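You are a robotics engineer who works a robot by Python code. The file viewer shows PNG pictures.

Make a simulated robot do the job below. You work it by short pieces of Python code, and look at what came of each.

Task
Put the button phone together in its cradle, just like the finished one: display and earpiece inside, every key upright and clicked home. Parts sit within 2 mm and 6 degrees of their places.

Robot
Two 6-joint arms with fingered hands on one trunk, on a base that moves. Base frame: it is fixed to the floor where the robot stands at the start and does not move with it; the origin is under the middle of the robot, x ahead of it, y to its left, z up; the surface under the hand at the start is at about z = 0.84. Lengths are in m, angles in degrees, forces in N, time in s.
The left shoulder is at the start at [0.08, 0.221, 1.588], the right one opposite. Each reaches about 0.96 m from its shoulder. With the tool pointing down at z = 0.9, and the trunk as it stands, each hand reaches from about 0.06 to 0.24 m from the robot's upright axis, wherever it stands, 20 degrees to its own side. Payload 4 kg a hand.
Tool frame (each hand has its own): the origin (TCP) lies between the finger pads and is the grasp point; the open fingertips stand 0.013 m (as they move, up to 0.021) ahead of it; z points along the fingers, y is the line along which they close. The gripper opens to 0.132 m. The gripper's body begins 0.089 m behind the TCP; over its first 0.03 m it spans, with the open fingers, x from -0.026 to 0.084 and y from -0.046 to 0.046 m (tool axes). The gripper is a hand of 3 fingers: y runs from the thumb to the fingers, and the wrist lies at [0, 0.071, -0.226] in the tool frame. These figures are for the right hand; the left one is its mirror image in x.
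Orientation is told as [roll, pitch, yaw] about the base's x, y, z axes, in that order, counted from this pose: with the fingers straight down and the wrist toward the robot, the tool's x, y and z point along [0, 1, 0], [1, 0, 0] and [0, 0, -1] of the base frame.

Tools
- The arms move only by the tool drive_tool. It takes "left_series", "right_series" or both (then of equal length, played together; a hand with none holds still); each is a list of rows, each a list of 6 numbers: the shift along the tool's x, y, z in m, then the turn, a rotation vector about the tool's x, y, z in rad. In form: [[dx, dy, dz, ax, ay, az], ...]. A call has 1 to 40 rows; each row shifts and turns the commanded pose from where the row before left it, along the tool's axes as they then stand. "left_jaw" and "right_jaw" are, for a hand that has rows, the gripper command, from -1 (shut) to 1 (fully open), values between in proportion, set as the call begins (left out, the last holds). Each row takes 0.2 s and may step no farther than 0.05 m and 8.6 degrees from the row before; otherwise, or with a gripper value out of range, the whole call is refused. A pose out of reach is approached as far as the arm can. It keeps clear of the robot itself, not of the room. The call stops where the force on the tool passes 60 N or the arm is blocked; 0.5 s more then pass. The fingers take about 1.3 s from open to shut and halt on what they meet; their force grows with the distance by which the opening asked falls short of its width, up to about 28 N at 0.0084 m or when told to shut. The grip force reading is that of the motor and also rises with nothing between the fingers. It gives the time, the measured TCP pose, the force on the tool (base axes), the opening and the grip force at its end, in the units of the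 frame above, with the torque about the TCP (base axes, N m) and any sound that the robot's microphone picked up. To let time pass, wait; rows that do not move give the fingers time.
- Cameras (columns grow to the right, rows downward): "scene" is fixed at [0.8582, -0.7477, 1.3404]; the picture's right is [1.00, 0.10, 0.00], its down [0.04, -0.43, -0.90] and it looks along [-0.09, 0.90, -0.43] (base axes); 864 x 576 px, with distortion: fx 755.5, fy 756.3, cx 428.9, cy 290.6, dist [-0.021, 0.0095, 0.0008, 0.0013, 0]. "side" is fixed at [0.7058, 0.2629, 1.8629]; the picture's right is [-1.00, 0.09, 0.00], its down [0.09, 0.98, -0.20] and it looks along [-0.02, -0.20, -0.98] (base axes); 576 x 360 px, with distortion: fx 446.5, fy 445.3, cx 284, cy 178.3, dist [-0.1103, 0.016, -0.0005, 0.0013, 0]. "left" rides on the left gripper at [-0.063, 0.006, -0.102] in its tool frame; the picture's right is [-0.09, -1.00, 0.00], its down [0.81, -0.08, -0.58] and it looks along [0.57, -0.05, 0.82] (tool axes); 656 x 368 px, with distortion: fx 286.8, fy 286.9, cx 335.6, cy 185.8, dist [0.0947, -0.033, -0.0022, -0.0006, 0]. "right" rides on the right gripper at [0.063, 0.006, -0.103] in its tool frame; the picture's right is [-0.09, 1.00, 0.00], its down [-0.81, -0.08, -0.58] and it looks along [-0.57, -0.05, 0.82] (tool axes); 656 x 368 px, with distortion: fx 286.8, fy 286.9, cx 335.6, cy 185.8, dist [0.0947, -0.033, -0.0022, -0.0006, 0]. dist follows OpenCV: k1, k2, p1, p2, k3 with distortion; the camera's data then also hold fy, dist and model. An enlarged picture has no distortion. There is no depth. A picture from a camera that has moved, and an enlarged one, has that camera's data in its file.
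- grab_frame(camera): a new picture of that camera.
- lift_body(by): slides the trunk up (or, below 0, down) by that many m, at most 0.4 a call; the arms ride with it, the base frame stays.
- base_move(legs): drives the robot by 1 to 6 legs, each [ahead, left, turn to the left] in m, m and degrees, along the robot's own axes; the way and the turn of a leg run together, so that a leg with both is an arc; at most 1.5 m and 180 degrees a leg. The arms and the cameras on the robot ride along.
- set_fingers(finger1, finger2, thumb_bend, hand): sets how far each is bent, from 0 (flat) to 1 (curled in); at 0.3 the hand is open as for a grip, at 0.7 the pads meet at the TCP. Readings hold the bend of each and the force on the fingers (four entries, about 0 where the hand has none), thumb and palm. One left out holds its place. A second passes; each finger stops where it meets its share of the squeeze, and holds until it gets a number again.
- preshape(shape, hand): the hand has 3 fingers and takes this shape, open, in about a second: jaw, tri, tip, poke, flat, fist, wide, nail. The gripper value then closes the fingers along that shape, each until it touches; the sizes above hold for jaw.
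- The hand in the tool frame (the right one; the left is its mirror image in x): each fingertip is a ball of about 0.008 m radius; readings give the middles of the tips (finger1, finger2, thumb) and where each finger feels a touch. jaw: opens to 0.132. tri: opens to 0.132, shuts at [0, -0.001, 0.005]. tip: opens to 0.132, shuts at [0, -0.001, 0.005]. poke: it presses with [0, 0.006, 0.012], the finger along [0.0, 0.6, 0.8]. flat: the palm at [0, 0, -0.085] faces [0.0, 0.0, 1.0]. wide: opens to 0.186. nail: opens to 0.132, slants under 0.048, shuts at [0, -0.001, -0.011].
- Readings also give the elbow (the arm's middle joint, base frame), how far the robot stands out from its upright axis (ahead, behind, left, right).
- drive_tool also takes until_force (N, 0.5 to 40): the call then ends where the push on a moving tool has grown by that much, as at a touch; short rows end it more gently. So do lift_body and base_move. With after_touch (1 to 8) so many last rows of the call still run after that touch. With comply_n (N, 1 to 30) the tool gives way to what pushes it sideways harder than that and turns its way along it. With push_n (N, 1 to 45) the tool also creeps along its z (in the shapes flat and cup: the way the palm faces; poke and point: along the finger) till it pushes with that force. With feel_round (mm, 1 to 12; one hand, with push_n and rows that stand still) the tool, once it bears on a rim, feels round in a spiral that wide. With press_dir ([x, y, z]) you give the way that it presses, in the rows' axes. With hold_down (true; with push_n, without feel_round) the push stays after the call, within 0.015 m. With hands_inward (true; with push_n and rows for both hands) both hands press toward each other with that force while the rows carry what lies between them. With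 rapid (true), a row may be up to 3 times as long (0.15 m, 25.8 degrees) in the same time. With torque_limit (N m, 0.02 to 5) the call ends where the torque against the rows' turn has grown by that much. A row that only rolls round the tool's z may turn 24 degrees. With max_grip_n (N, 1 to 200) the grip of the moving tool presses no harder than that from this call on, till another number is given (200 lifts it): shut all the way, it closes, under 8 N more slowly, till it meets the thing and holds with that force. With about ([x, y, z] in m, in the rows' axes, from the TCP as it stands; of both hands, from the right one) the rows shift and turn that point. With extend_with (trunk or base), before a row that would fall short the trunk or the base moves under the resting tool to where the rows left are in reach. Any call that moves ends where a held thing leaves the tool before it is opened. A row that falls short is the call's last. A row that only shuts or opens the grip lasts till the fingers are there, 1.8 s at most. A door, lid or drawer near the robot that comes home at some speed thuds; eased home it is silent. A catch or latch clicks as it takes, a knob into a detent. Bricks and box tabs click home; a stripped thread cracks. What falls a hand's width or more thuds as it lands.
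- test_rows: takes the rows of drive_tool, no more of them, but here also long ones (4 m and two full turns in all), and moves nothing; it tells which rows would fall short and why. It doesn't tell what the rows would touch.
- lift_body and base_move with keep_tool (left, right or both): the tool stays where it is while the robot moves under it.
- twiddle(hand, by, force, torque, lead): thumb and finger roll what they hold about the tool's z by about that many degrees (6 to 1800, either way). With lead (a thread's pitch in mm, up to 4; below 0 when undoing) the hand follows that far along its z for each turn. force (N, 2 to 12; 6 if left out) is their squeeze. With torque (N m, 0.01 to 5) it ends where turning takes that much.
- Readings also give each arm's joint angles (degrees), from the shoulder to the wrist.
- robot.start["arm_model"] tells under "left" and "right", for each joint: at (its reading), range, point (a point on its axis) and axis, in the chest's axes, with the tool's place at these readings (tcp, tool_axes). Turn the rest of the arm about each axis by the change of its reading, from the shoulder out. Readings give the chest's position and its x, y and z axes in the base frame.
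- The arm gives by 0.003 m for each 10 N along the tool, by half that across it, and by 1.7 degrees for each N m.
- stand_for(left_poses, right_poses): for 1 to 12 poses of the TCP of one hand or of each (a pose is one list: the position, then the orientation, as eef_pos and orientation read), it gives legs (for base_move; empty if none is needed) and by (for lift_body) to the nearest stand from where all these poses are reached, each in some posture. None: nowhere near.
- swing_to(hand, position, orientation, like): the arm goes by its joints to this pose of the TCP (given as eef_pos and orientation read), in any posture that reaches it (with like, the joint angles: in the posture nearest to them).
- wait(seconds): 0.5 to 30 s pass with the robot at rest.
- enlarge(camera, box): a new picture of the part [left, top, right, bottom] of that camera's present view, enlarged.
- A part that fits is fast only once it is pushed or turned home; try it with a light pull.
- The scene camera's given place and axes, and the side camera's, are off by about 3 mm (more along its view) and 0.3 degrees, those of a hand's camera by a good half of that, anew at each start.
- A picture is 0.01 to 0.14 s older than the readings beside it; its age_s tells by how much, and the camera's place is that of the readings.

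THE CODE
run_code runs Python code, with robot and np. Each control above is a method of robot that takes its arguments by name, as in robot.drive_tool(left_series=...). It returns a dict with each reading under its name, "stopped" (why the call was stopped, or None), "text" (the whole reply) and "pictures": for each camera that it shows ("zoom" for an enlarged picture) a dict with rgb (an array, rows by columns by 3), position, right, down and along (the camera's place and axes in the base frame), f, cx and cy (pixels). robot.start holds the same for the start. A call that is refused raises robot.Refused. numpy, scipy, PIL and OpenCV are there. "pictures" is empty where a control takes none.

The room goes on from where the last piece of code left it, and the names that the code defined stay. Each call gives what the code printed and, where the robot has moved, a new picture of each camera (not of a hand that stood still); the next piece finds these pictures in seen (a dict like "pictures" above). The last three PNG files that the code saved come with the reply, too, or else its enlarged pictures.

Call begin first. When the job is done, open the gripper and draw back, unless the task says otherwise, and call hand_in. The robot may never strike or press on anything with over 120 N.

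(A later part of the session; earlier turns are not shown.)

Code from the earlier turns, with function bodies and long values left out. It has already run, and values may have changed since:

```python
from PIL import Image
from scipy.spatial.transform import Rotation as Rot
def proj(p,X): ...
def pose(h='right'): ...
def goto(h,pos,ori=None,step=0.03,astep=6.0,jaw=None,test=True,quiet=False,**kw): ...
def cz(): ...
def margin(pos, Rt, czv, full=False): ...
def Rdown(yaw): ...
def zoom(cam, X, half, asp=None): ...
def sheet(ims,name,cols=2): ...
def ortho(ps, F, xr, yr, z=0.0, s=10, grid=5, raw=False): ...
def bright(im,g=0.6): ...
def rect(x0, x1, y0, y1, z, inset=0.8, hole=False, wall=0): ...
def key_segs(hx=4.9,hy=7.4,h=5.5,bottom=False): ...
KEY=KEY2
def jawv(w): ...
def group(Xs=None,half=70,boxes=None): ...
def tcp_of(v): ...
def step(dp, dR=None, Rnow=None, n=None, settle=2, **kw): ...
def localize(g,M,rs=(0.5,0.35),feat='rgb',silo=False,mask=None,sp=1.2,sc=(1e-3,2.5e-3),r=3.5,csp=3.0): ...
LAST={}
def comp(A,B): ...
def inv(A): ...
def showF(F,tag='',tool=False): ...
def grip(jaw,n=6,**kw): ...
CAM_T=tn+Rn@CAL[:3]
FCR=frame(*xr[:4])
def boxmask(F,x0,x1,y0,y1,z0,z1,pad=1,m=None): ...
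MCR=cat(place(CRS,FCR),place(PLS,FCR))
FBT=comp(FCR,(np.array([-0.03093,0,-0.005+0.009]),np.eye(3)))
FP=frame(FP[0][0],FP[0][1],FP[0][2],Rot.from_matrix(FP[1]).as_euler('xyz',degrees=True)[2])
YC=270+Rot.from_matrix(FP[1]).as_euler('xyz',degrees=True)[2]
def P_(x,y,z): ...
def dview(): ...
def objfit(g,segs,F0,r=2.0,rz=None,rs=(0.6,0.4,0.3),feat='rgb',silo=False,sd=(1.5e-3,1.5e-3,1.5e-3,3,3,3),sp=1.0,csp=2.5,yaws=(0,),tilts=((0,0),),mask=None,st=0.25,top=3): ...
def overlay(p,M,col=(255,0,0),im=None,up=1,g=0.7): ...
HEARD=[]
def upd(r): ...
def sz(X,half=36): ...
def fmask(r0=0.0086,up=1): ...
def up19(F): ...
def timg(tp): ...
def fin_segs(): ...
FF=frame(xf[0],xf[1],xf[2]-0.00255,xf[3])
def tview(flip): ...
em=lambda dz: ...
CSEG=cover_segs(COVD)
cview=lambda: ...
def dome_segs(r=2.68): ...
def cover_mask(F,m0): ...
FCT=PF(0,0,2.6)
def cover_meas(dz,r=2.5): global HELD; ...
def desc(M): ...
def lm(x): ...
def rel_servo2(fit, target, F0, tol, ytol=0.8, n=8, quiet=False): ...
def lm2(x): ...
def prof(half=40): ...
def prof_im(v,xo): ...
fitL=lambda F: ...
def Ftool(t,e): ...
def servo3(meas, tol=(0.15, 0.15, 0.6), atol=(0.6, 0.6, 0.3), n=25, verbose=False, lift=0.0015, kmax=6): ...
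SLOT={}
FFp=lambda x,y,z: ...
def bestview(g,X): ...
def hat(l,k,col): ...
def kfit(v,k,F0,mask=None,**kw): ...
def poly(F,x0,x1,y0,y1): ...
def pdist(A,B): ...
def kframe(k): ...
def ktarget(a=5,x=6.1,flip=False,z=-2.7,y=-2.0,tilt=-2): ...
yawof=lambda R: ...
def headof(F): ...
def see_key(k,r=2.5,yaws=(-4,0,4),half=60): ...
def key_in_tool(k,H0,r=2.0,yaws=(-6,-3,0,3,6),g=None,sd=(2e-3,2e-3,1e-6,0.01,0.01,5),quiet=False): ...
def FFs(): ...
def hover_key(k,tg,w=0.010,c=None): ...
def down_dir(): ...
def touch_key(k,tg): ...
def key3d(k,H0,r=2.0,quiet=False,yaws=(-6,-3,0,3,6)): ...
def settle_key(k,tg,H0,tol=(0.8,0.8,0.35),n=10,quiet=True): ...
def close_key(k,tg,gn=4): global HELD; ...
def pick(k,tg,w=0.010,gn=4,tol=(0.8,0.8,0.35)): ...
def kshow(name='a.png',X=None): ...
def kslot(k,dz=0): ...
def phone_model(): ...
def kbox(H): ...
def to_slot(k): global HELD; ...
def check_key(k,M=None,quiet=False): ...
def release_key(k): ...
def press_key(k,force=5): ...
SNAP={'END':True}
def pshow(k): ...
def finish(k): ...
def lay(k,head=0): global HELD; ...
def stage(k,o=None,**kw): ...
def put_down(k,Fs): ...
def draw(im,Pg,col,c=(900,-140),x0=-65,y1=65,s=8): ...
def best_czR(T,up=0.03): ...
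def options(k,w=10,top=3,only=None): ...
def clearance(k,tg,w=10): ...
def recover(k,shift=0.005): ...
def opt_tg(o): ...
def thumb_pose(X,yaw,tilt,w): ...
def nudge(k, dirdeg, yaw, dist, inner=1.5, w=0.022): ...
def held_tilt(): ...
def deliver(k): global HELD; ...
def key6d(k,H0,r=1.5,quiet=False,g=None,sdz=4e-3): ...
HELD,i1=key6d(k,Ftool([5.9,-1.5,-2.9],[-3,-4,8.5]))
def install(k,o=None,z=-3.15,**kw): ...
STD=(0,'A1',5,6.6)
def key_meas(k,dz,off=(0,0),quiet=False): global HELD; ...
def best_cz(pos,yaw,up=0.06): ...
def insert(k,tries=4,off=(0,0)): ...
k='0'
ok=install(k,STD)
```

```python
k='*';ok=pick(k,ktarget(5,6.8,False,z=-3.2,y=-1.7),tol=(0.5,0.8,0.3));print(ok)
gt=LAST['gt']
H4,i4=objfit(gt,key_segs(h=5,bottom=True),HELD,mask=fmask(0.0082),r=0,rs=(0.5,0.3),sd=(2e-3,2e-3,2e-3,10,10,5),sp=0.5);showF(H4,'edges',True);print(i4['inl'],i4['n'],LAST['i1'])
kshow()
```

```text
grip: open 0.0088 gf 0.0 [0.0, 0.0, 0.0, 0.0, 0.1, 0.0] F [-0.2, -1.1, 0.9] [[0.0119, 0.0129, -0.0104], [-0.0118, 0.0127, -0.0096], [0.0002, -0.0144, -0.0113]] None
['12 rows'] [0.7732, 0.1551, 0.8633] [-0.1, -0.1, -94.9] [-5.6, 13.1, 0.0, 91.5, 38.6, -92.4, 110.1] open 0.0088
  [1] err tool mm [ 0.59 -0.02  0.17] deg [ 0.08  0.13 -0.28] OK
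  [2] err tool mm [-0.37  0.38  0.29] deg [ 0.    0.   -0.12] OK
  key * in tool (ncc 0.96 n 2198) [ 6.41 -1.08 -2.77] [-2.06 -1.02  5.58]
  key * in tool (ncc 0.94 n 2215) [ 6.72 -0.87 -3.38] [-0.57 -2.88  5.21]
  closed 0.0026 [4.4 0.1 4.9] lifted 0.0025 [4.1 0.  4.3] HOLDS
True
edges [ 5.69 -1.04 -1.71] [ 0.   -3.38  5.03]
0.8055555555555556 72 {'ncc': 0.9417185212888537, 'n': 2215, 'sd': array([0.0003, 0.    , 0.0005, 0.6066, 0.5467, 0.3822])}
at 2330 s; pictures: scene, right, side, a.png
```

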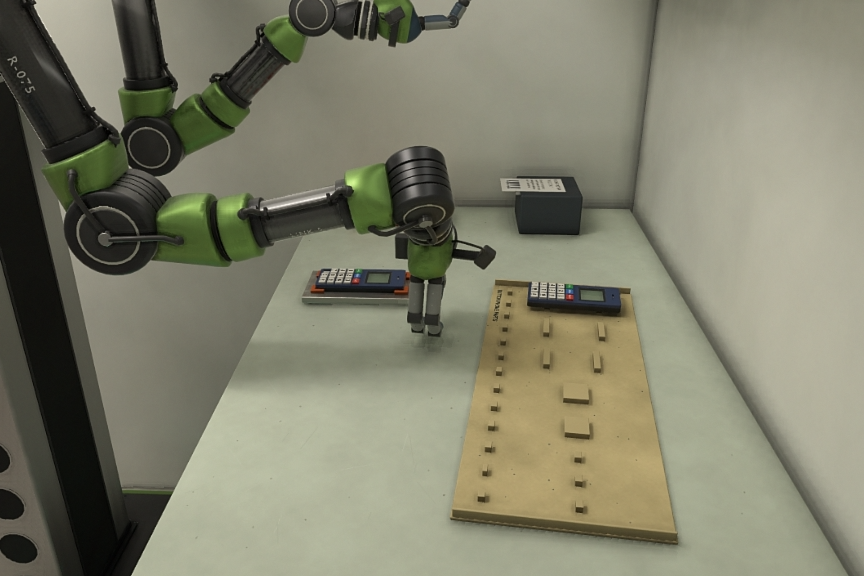

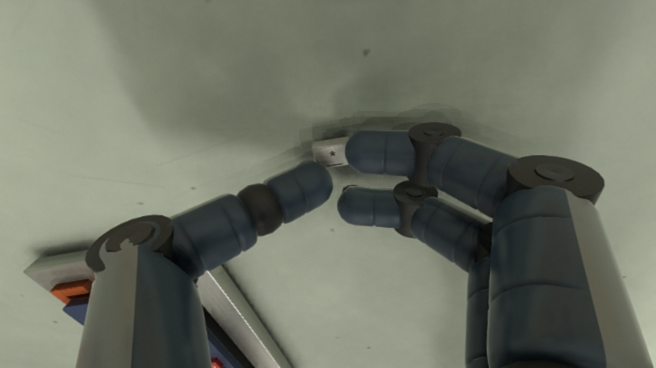

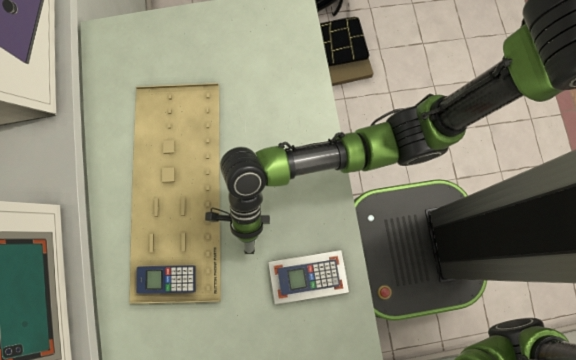

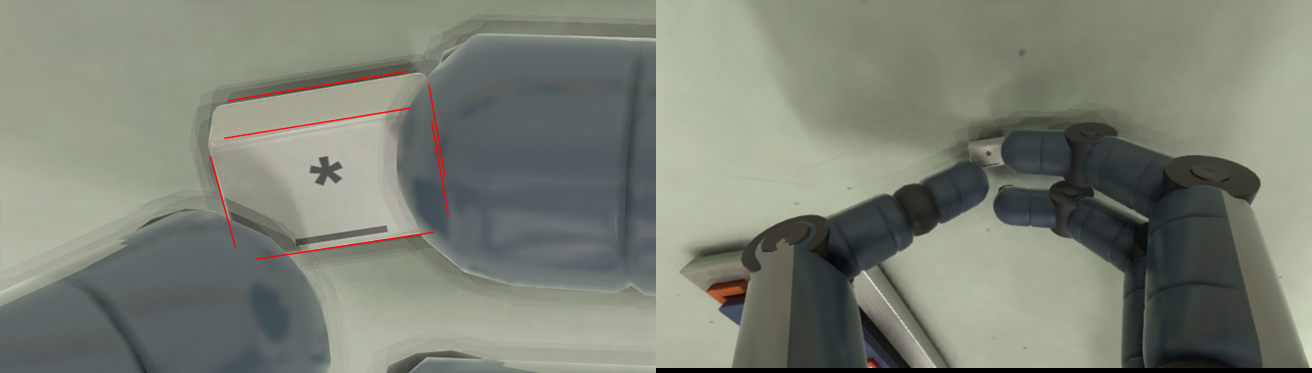

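```python
_key6d=key6d
def key6d(k,H0,r=1.5,quiet=False,g=None,sdz=4e-3):
    if k=='*':
        t=H0[0]+(CAM_T-H0[0])*(-0.0029-H0[0][2])/(CAM_T[2]-H0[0][2]);H0=(t,H0[1]);sdz=1e-6
    return _key6d(k,H0,r,quiet,g,sdz)
HELD,i1=key6d(k,HELD)
ok=deliver(k);print(ok);pshow(k)
```

```text
key * in tool (ncc 0.94 n 2220) [ 6.45 -0.9  -2.9 ] [-0.51 -2.47  5.18]
['13 rows'] [0.5887, 0.2935, 0.8851] [0.3, 0.2, -91.8] [-34.1, -3.5, 0.0, 115.0, 29.8, -84.0, 133.5] open 0.0025
  key * in tool (ncc 0.88 n 2222) [ 6.44 -0.9  -2.9 ] [-0.15 -3.5   4.75]
  tilt [-0.1 -3.5  4.7] 0
  [1] err tool mm [-0.05  0.37  0.52] deg [-1.49  0.16 -0.84] OK
  [19] err tool mm [0.2  0.08 0.13] deg [-0.43  0.01 -0.06] OK
   bottom off [-0.24 -0.24  1.74] [-2.9 -0.5 -0.2] fit 0.83/366 ncc 0.93 held [ 6.57 -1.23 -2.9 ] Fz 0.0 [5.4 0.  4.5]
  * seat off [-0.1   0.17 -0.04] [ 0.7 -0.   0. ] fit 0.92 ncc 0.99
  [1] err tool mm [ 0.02 -0.61  0.39] deg [ 0.09 -0.1   0.09] OK
   >>> heard: snap t= 2371.6
  press F [-0.2, -0.3, 6.0] [0.  0.  6.1] None
  * seat off [-0.01 -0.08  0.03] [ 0.5 -0.  -0. ] fit 0.94 ncc 0.99
True
at 2373 s; pictures: scene, right, side, a.png
```

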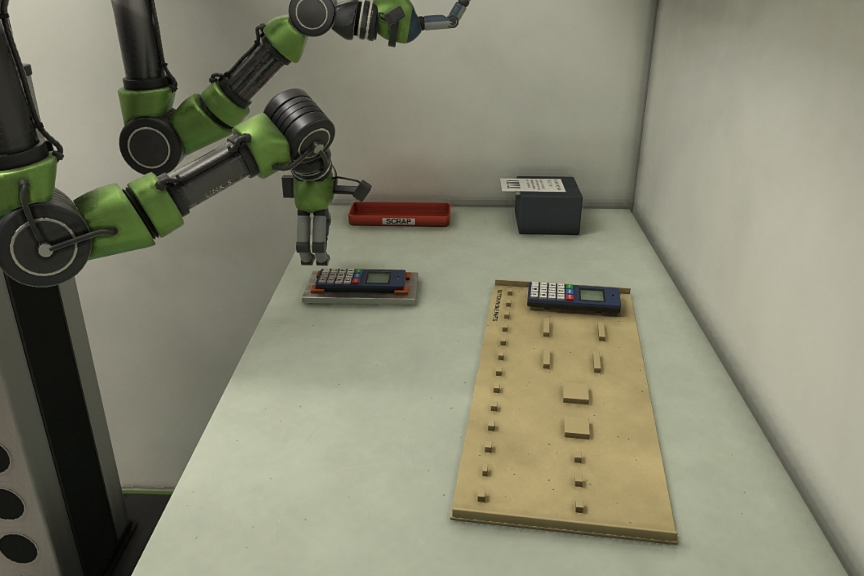

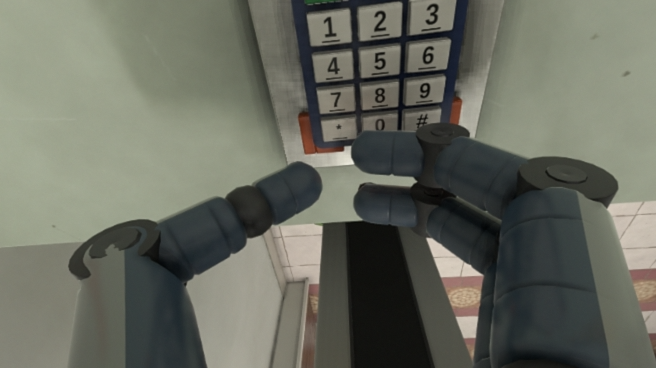

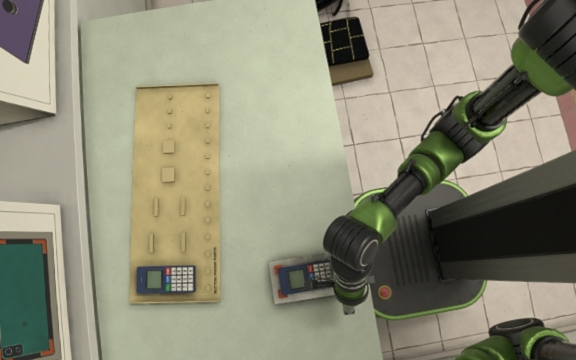

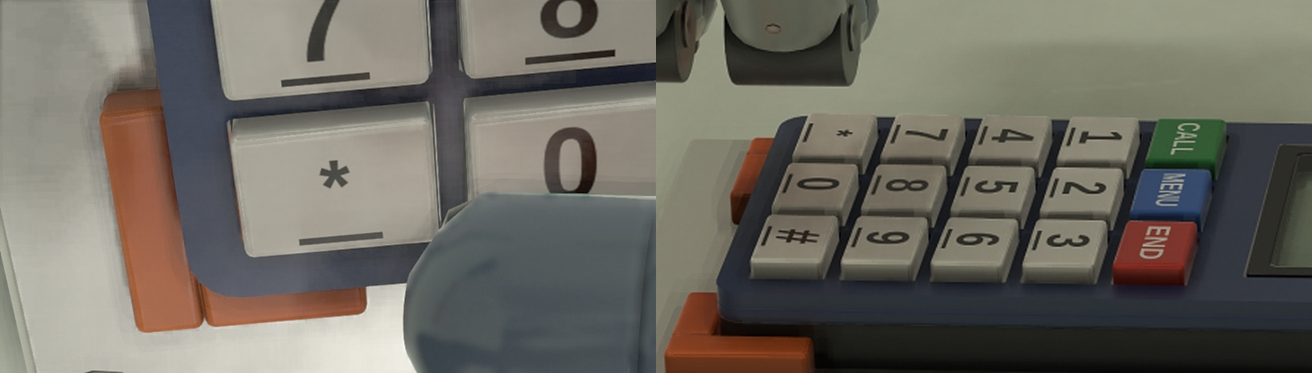

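```python
step([0,0,0.03],n=3)
grip(jawv(0.044),5)
goto('right',P_(-12,0,30),Rdown(YC),quiet=True)
g=group([P_(x,0,5) for x in(25,0,-25)],85);u=group([P_(45,0,0)],130);g=g[:-1]+[u[0],g[-1]]
info=localize(g,phone_model(),mask=fmask());print(info['inl'],info['n'])
for k in SLOT:
    Fk=kslot(k);vs=[v for v in g[:3] if (lambda u:(u>2).all() and (u[:,0]<653).all() and (u[:,1]<370).all())(proj(v,np.array([[a,b,0] for a in(-4.6,4.6) for b in(-7,7)])/1000@Fk[1].T+Fk[0]))]
    F,i1=kfit(vs[0],k,Fk,fmask(),r=1.0,yaws=(-2,0,2),sd=(1e-3,1e-3,1e-6,0.01,0.01,3));rel=comp(inv(Fk),F)
    print('%5s'%k,(rel[0][:2]*1000).round(2),round(headof(rel),1),'ncc %.2f'%i1['ncc'],SNAP[k])
print(len(HEARD),set(h[1] for h in HEARD))
goto('right',P_(35,0,75),Rdown(YC),quiet=True)
g2=group(boxes=[[170,0,490,180]]);info=localize(g2,phone_model(),mask=fmask());print(info['inl'])
im=bright(ortho(g2,(FP[0],FP[1]),(-50,112),(-45,45),-3,7),0.8);Image.fromarray(im).save('b.png')
sheet([sz(P_(31,0,0),64),sz(FF[0]+FF[1]@[0.031,0,0],64)],'a.png',1)
```

```text
grip: open 0.0434 gf 0.1 [0.0, 0.1, 0.0, 0.0, 0.0, 0.0] F [0.4, -0.1, 0.0] [[0.0118, 0.0301, -0.0095], [-0.0122, 0.029, -0.0101], [0.0001, -0.0311, -0.012]] None
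0.8264342774146696 1377
    * [-0.05 -0.  ] 0.3 ncc 0.99 True
    0 [-0.03 -0.02] 0.0 ncc 0.99 True
    # [-0.02 -0.02] -0.0 ncc 0.99 True
    7 [-0.05 -0.01] -0.1 ncc 1.00 True
    8 [-0.03 -0.03] 0.1 ncc 1.00 True
    9 [-0.02 -0.03] 0.0 ncc 0.99 True
    4 [-0.04 -0.01] 0.0 ncc 1.00 True
    5 [-0.03 -0.03] 0.1 ncc 1.00 True
    6 [-0.02 -0.05] -1.3 ncc 0.96 True
    1 [-0.05 -0.01] 0.0 ncc 1.00 True
    2 [-0.04 -0.03] 0.1 ncc 1.00 True
    3 [-0.03 -0.04] 0.1 ncc 0.99 True
 CALL [-0.04 -0.01] 0.2 ncc 1.00 True
 MENU [-0.03 -0.03] 0.5 ncc 1.00 True
  END [-0.03 -0.04] -0.6 ncc 0.99 True
18 {'heard: snap'}
0.9395833333333333
at 2378 s; pictures: scene, right, side, b.png, a.png
```

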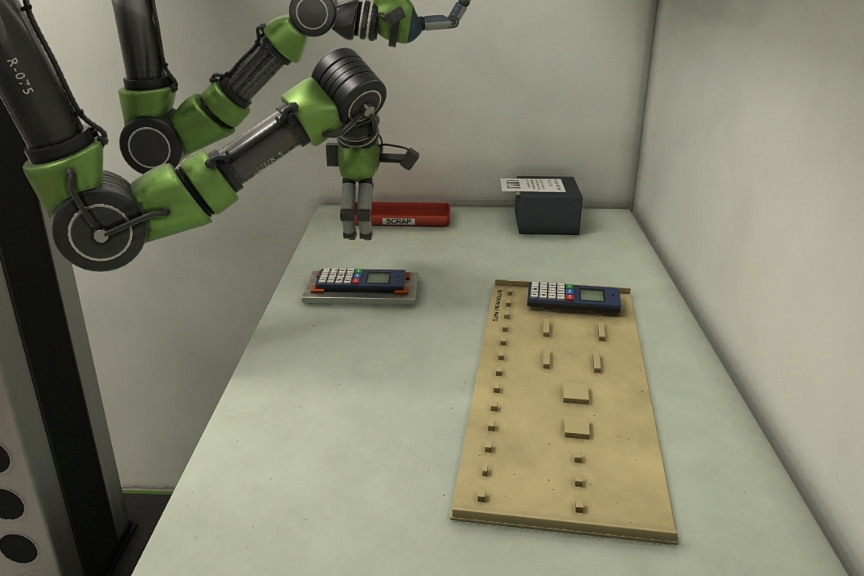

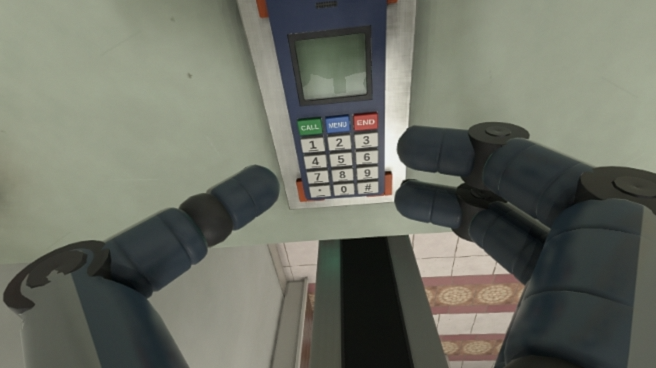

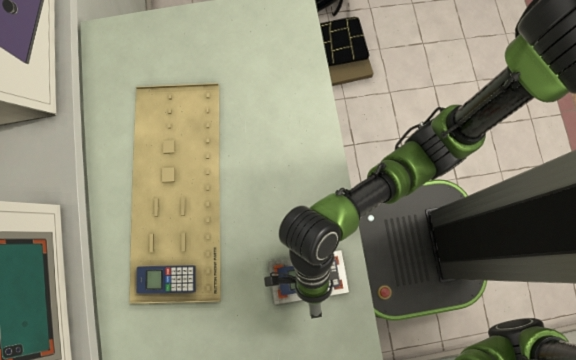

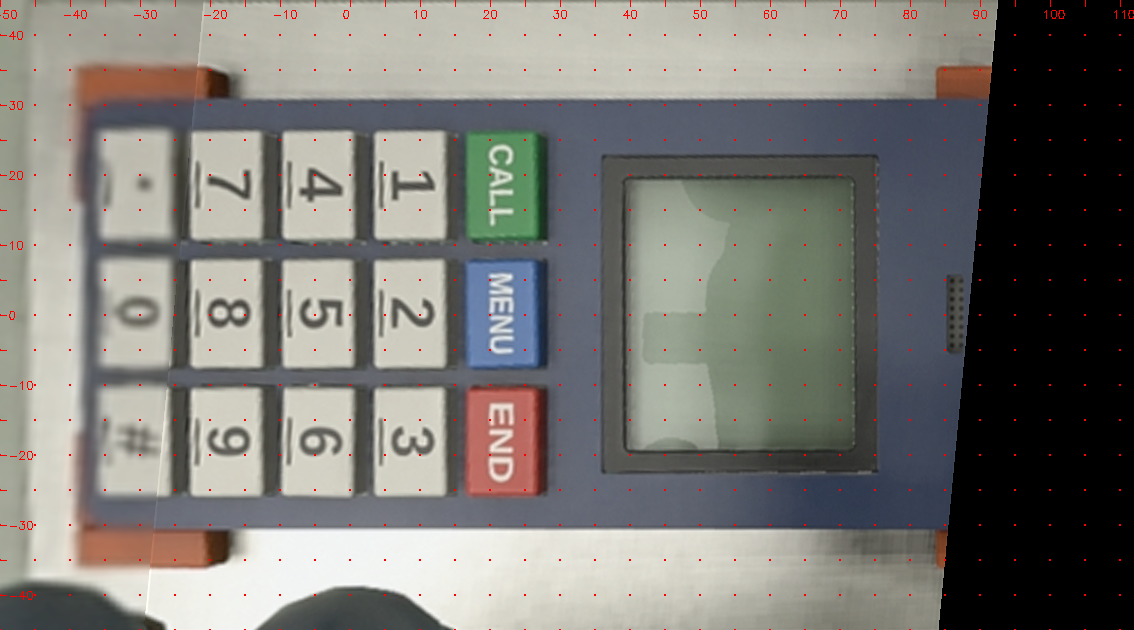

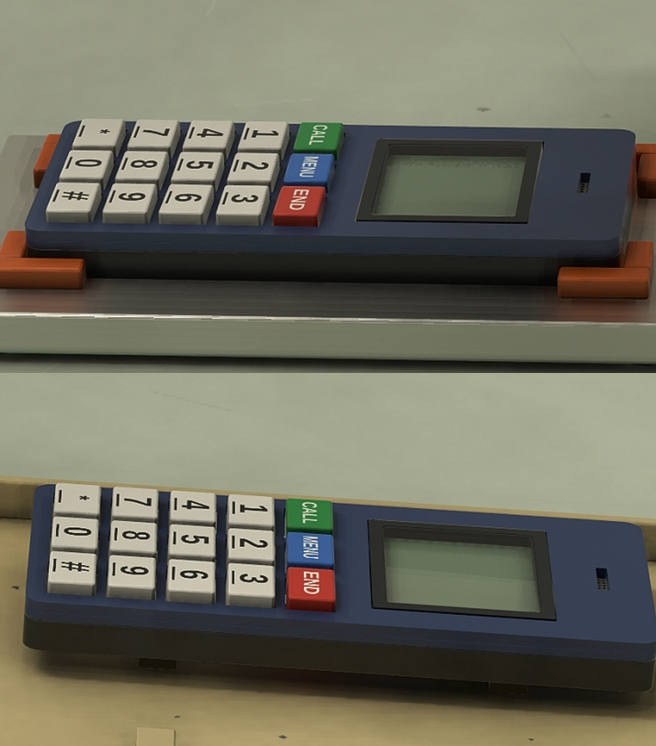

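```python
goto('right',P_(45,0,45),Rdown(YC),quiet=True)
g3=group(boxes=[[200,0,470,151],[210,130,460,270]]);info=localize(g3,phone_model(),mask=fmask());print(info['inl'])
print([n for n in('FCR','FCRo','FBT') if n in globals()]);showF(FCR,'FCR');showF(FBT,'FBT');showF(FP,'FP')
g4=[dict(v) for v in g3];i4=localize(g4,MCR,mask=boxmask(comp(inv(tcp_of(g4[0])),FCT),-35,97,-30,30,-9,3,1,fmask()),r=2.0);print(i4['inl'],i4['n'])
F,i1=objfit(g4,CSEG[-8:]+[s for s in CSEG[:8]] if False else fin_segs()+rect(37.65,75.88,-22.1,22.1,0,1.5,True,0),FCT,mask=fmask(),r=2,rz=1);rel=comp(inv(FCT),F)
print('phone vs first seat',(rel[0]*1000).round(2),Rot.from_matrix(rel[1]).as_euler('xyz',degrees=True).round(2),i1['inl'])
sheet([overlay(v,MCR) for v in g4[:2]],'a.png',2)
Image.fromarray(bright(ortho(g3,(FP[0],FP[1]),(70,112),(-42,42),-3.5,10),0.7)).save('b.png')
```

```text
0.9457070707070707
['FCR', 'FCRo', 'FBT']
FCR [652.42 279.93 857.37] [0.   0.   3.55]
FBT [621.55 278.01 861.37] [0.   0.   3.55]
FP [620.98 278.39 860.34] [0.   0.   3.46]
0.96484375 256
phone vs first seat [-0.76 -0.16 -0.15] [ 0.06 -0.12  0.06] 0.9459724950884086
at 2379 s; pictures: scene, right, side, a.png, b.png
```

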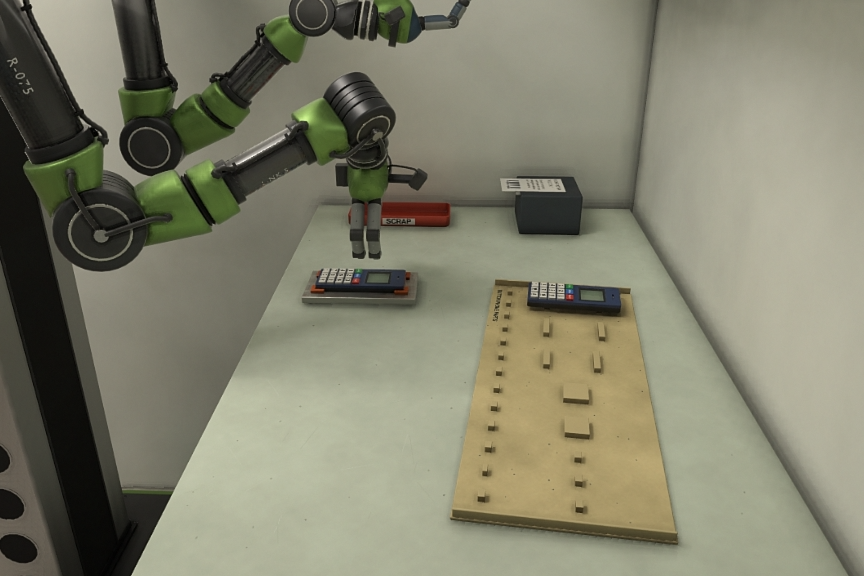

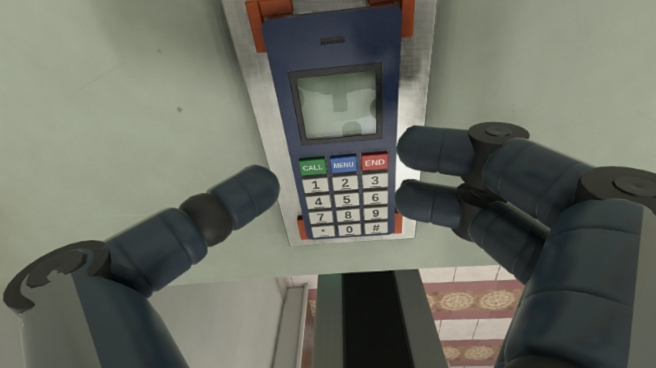

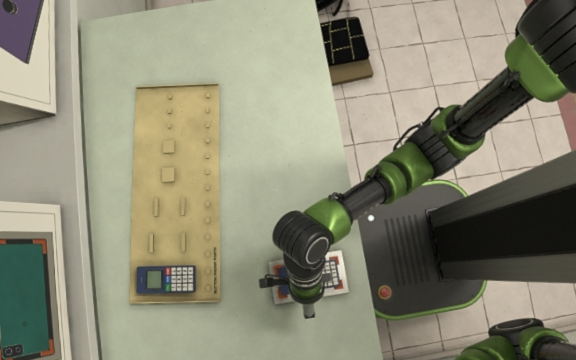

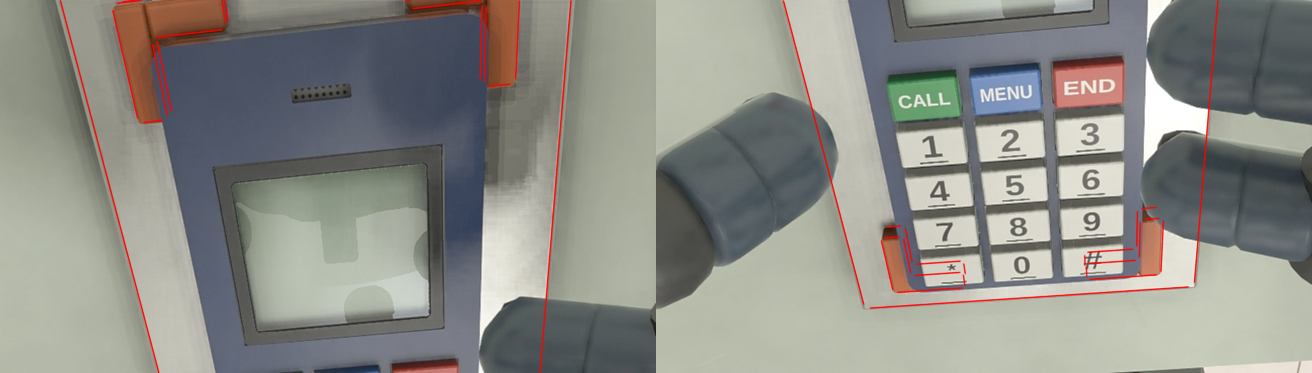

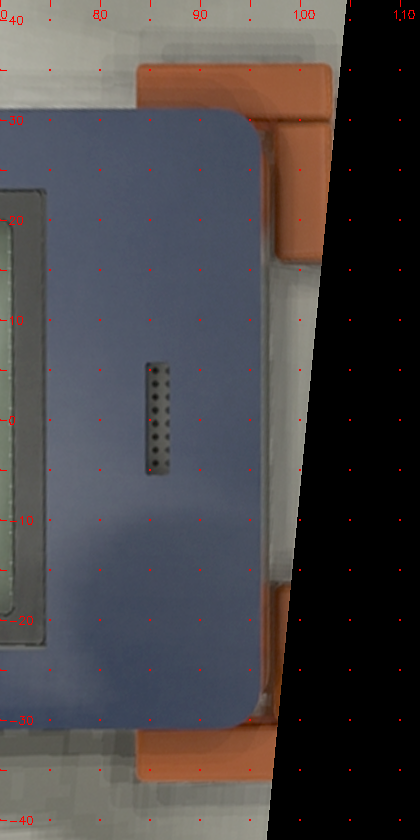

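```python
p,R=pose();goto('right',[p[0],p[1],0.99],Rdown(YC),quiet=True)
upd(robot.preshape(shape='jaw',hand='right'));grip(1,7,max_grip_n=200)
print(margin(np.array([0.68,0.08,1.03]),Rdown(YC),cz()))
goto('right',[0.68,0.08,1.03],Rdown(YC))
upd(robot.wait(seconds=2))
sheet([sz(P_(31,0,0),64),zoom('side',P_(31,0,0),55)['rgb']],'a.png',1)
```

```text
grip: open 0.1317 gf 0.2 [0.1, 0.1, 0.0, 0.0, 0.1, 0.0] F [0.5, -0.3, 1.3] [[0.0122, 0.0745, 0.0048], [-0.0119, 0.074, 0.0052], [0.0008, -0.0748, 0.0044]] None
-10.511513112037647
t=2384.4 right [0.6742, 0.1749, 1.012] [-0.2, 0.2, -86.6] F [-0.6, -1.0, 0.1] open 0.1317 gf 0.1 stop: None
at 2386 s; pictures: scene, right, side, a.png
```

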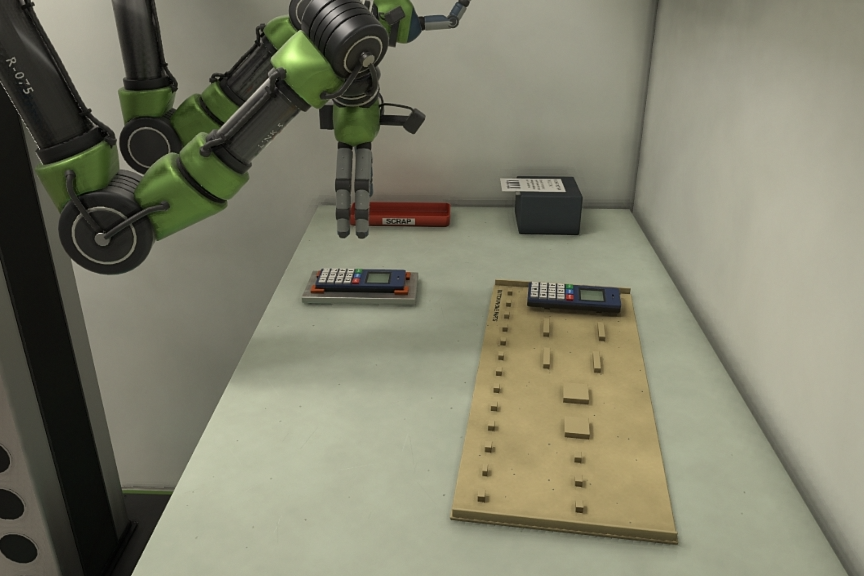

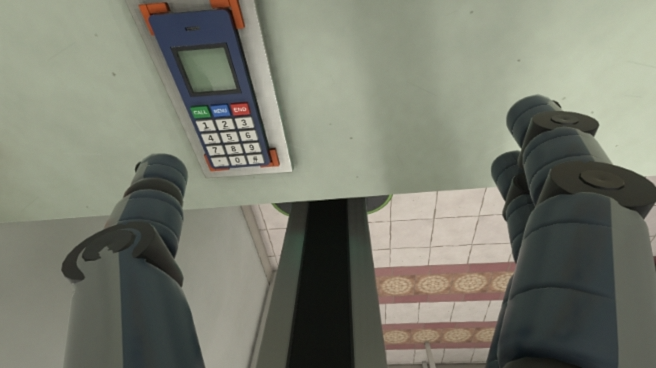

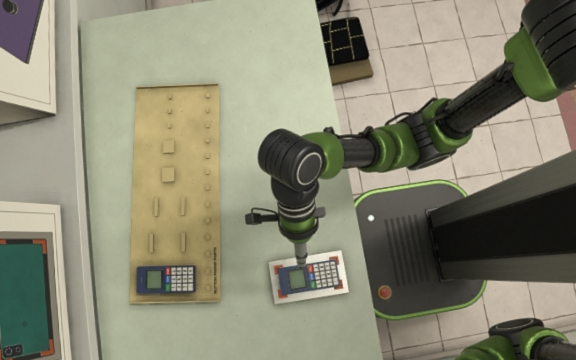

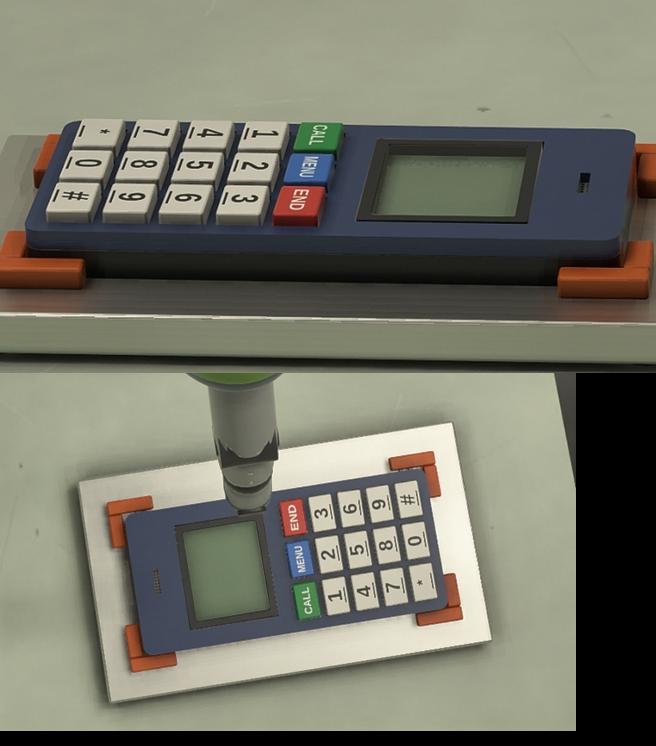

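Request:
hand_in()

```text
Handed in.
```

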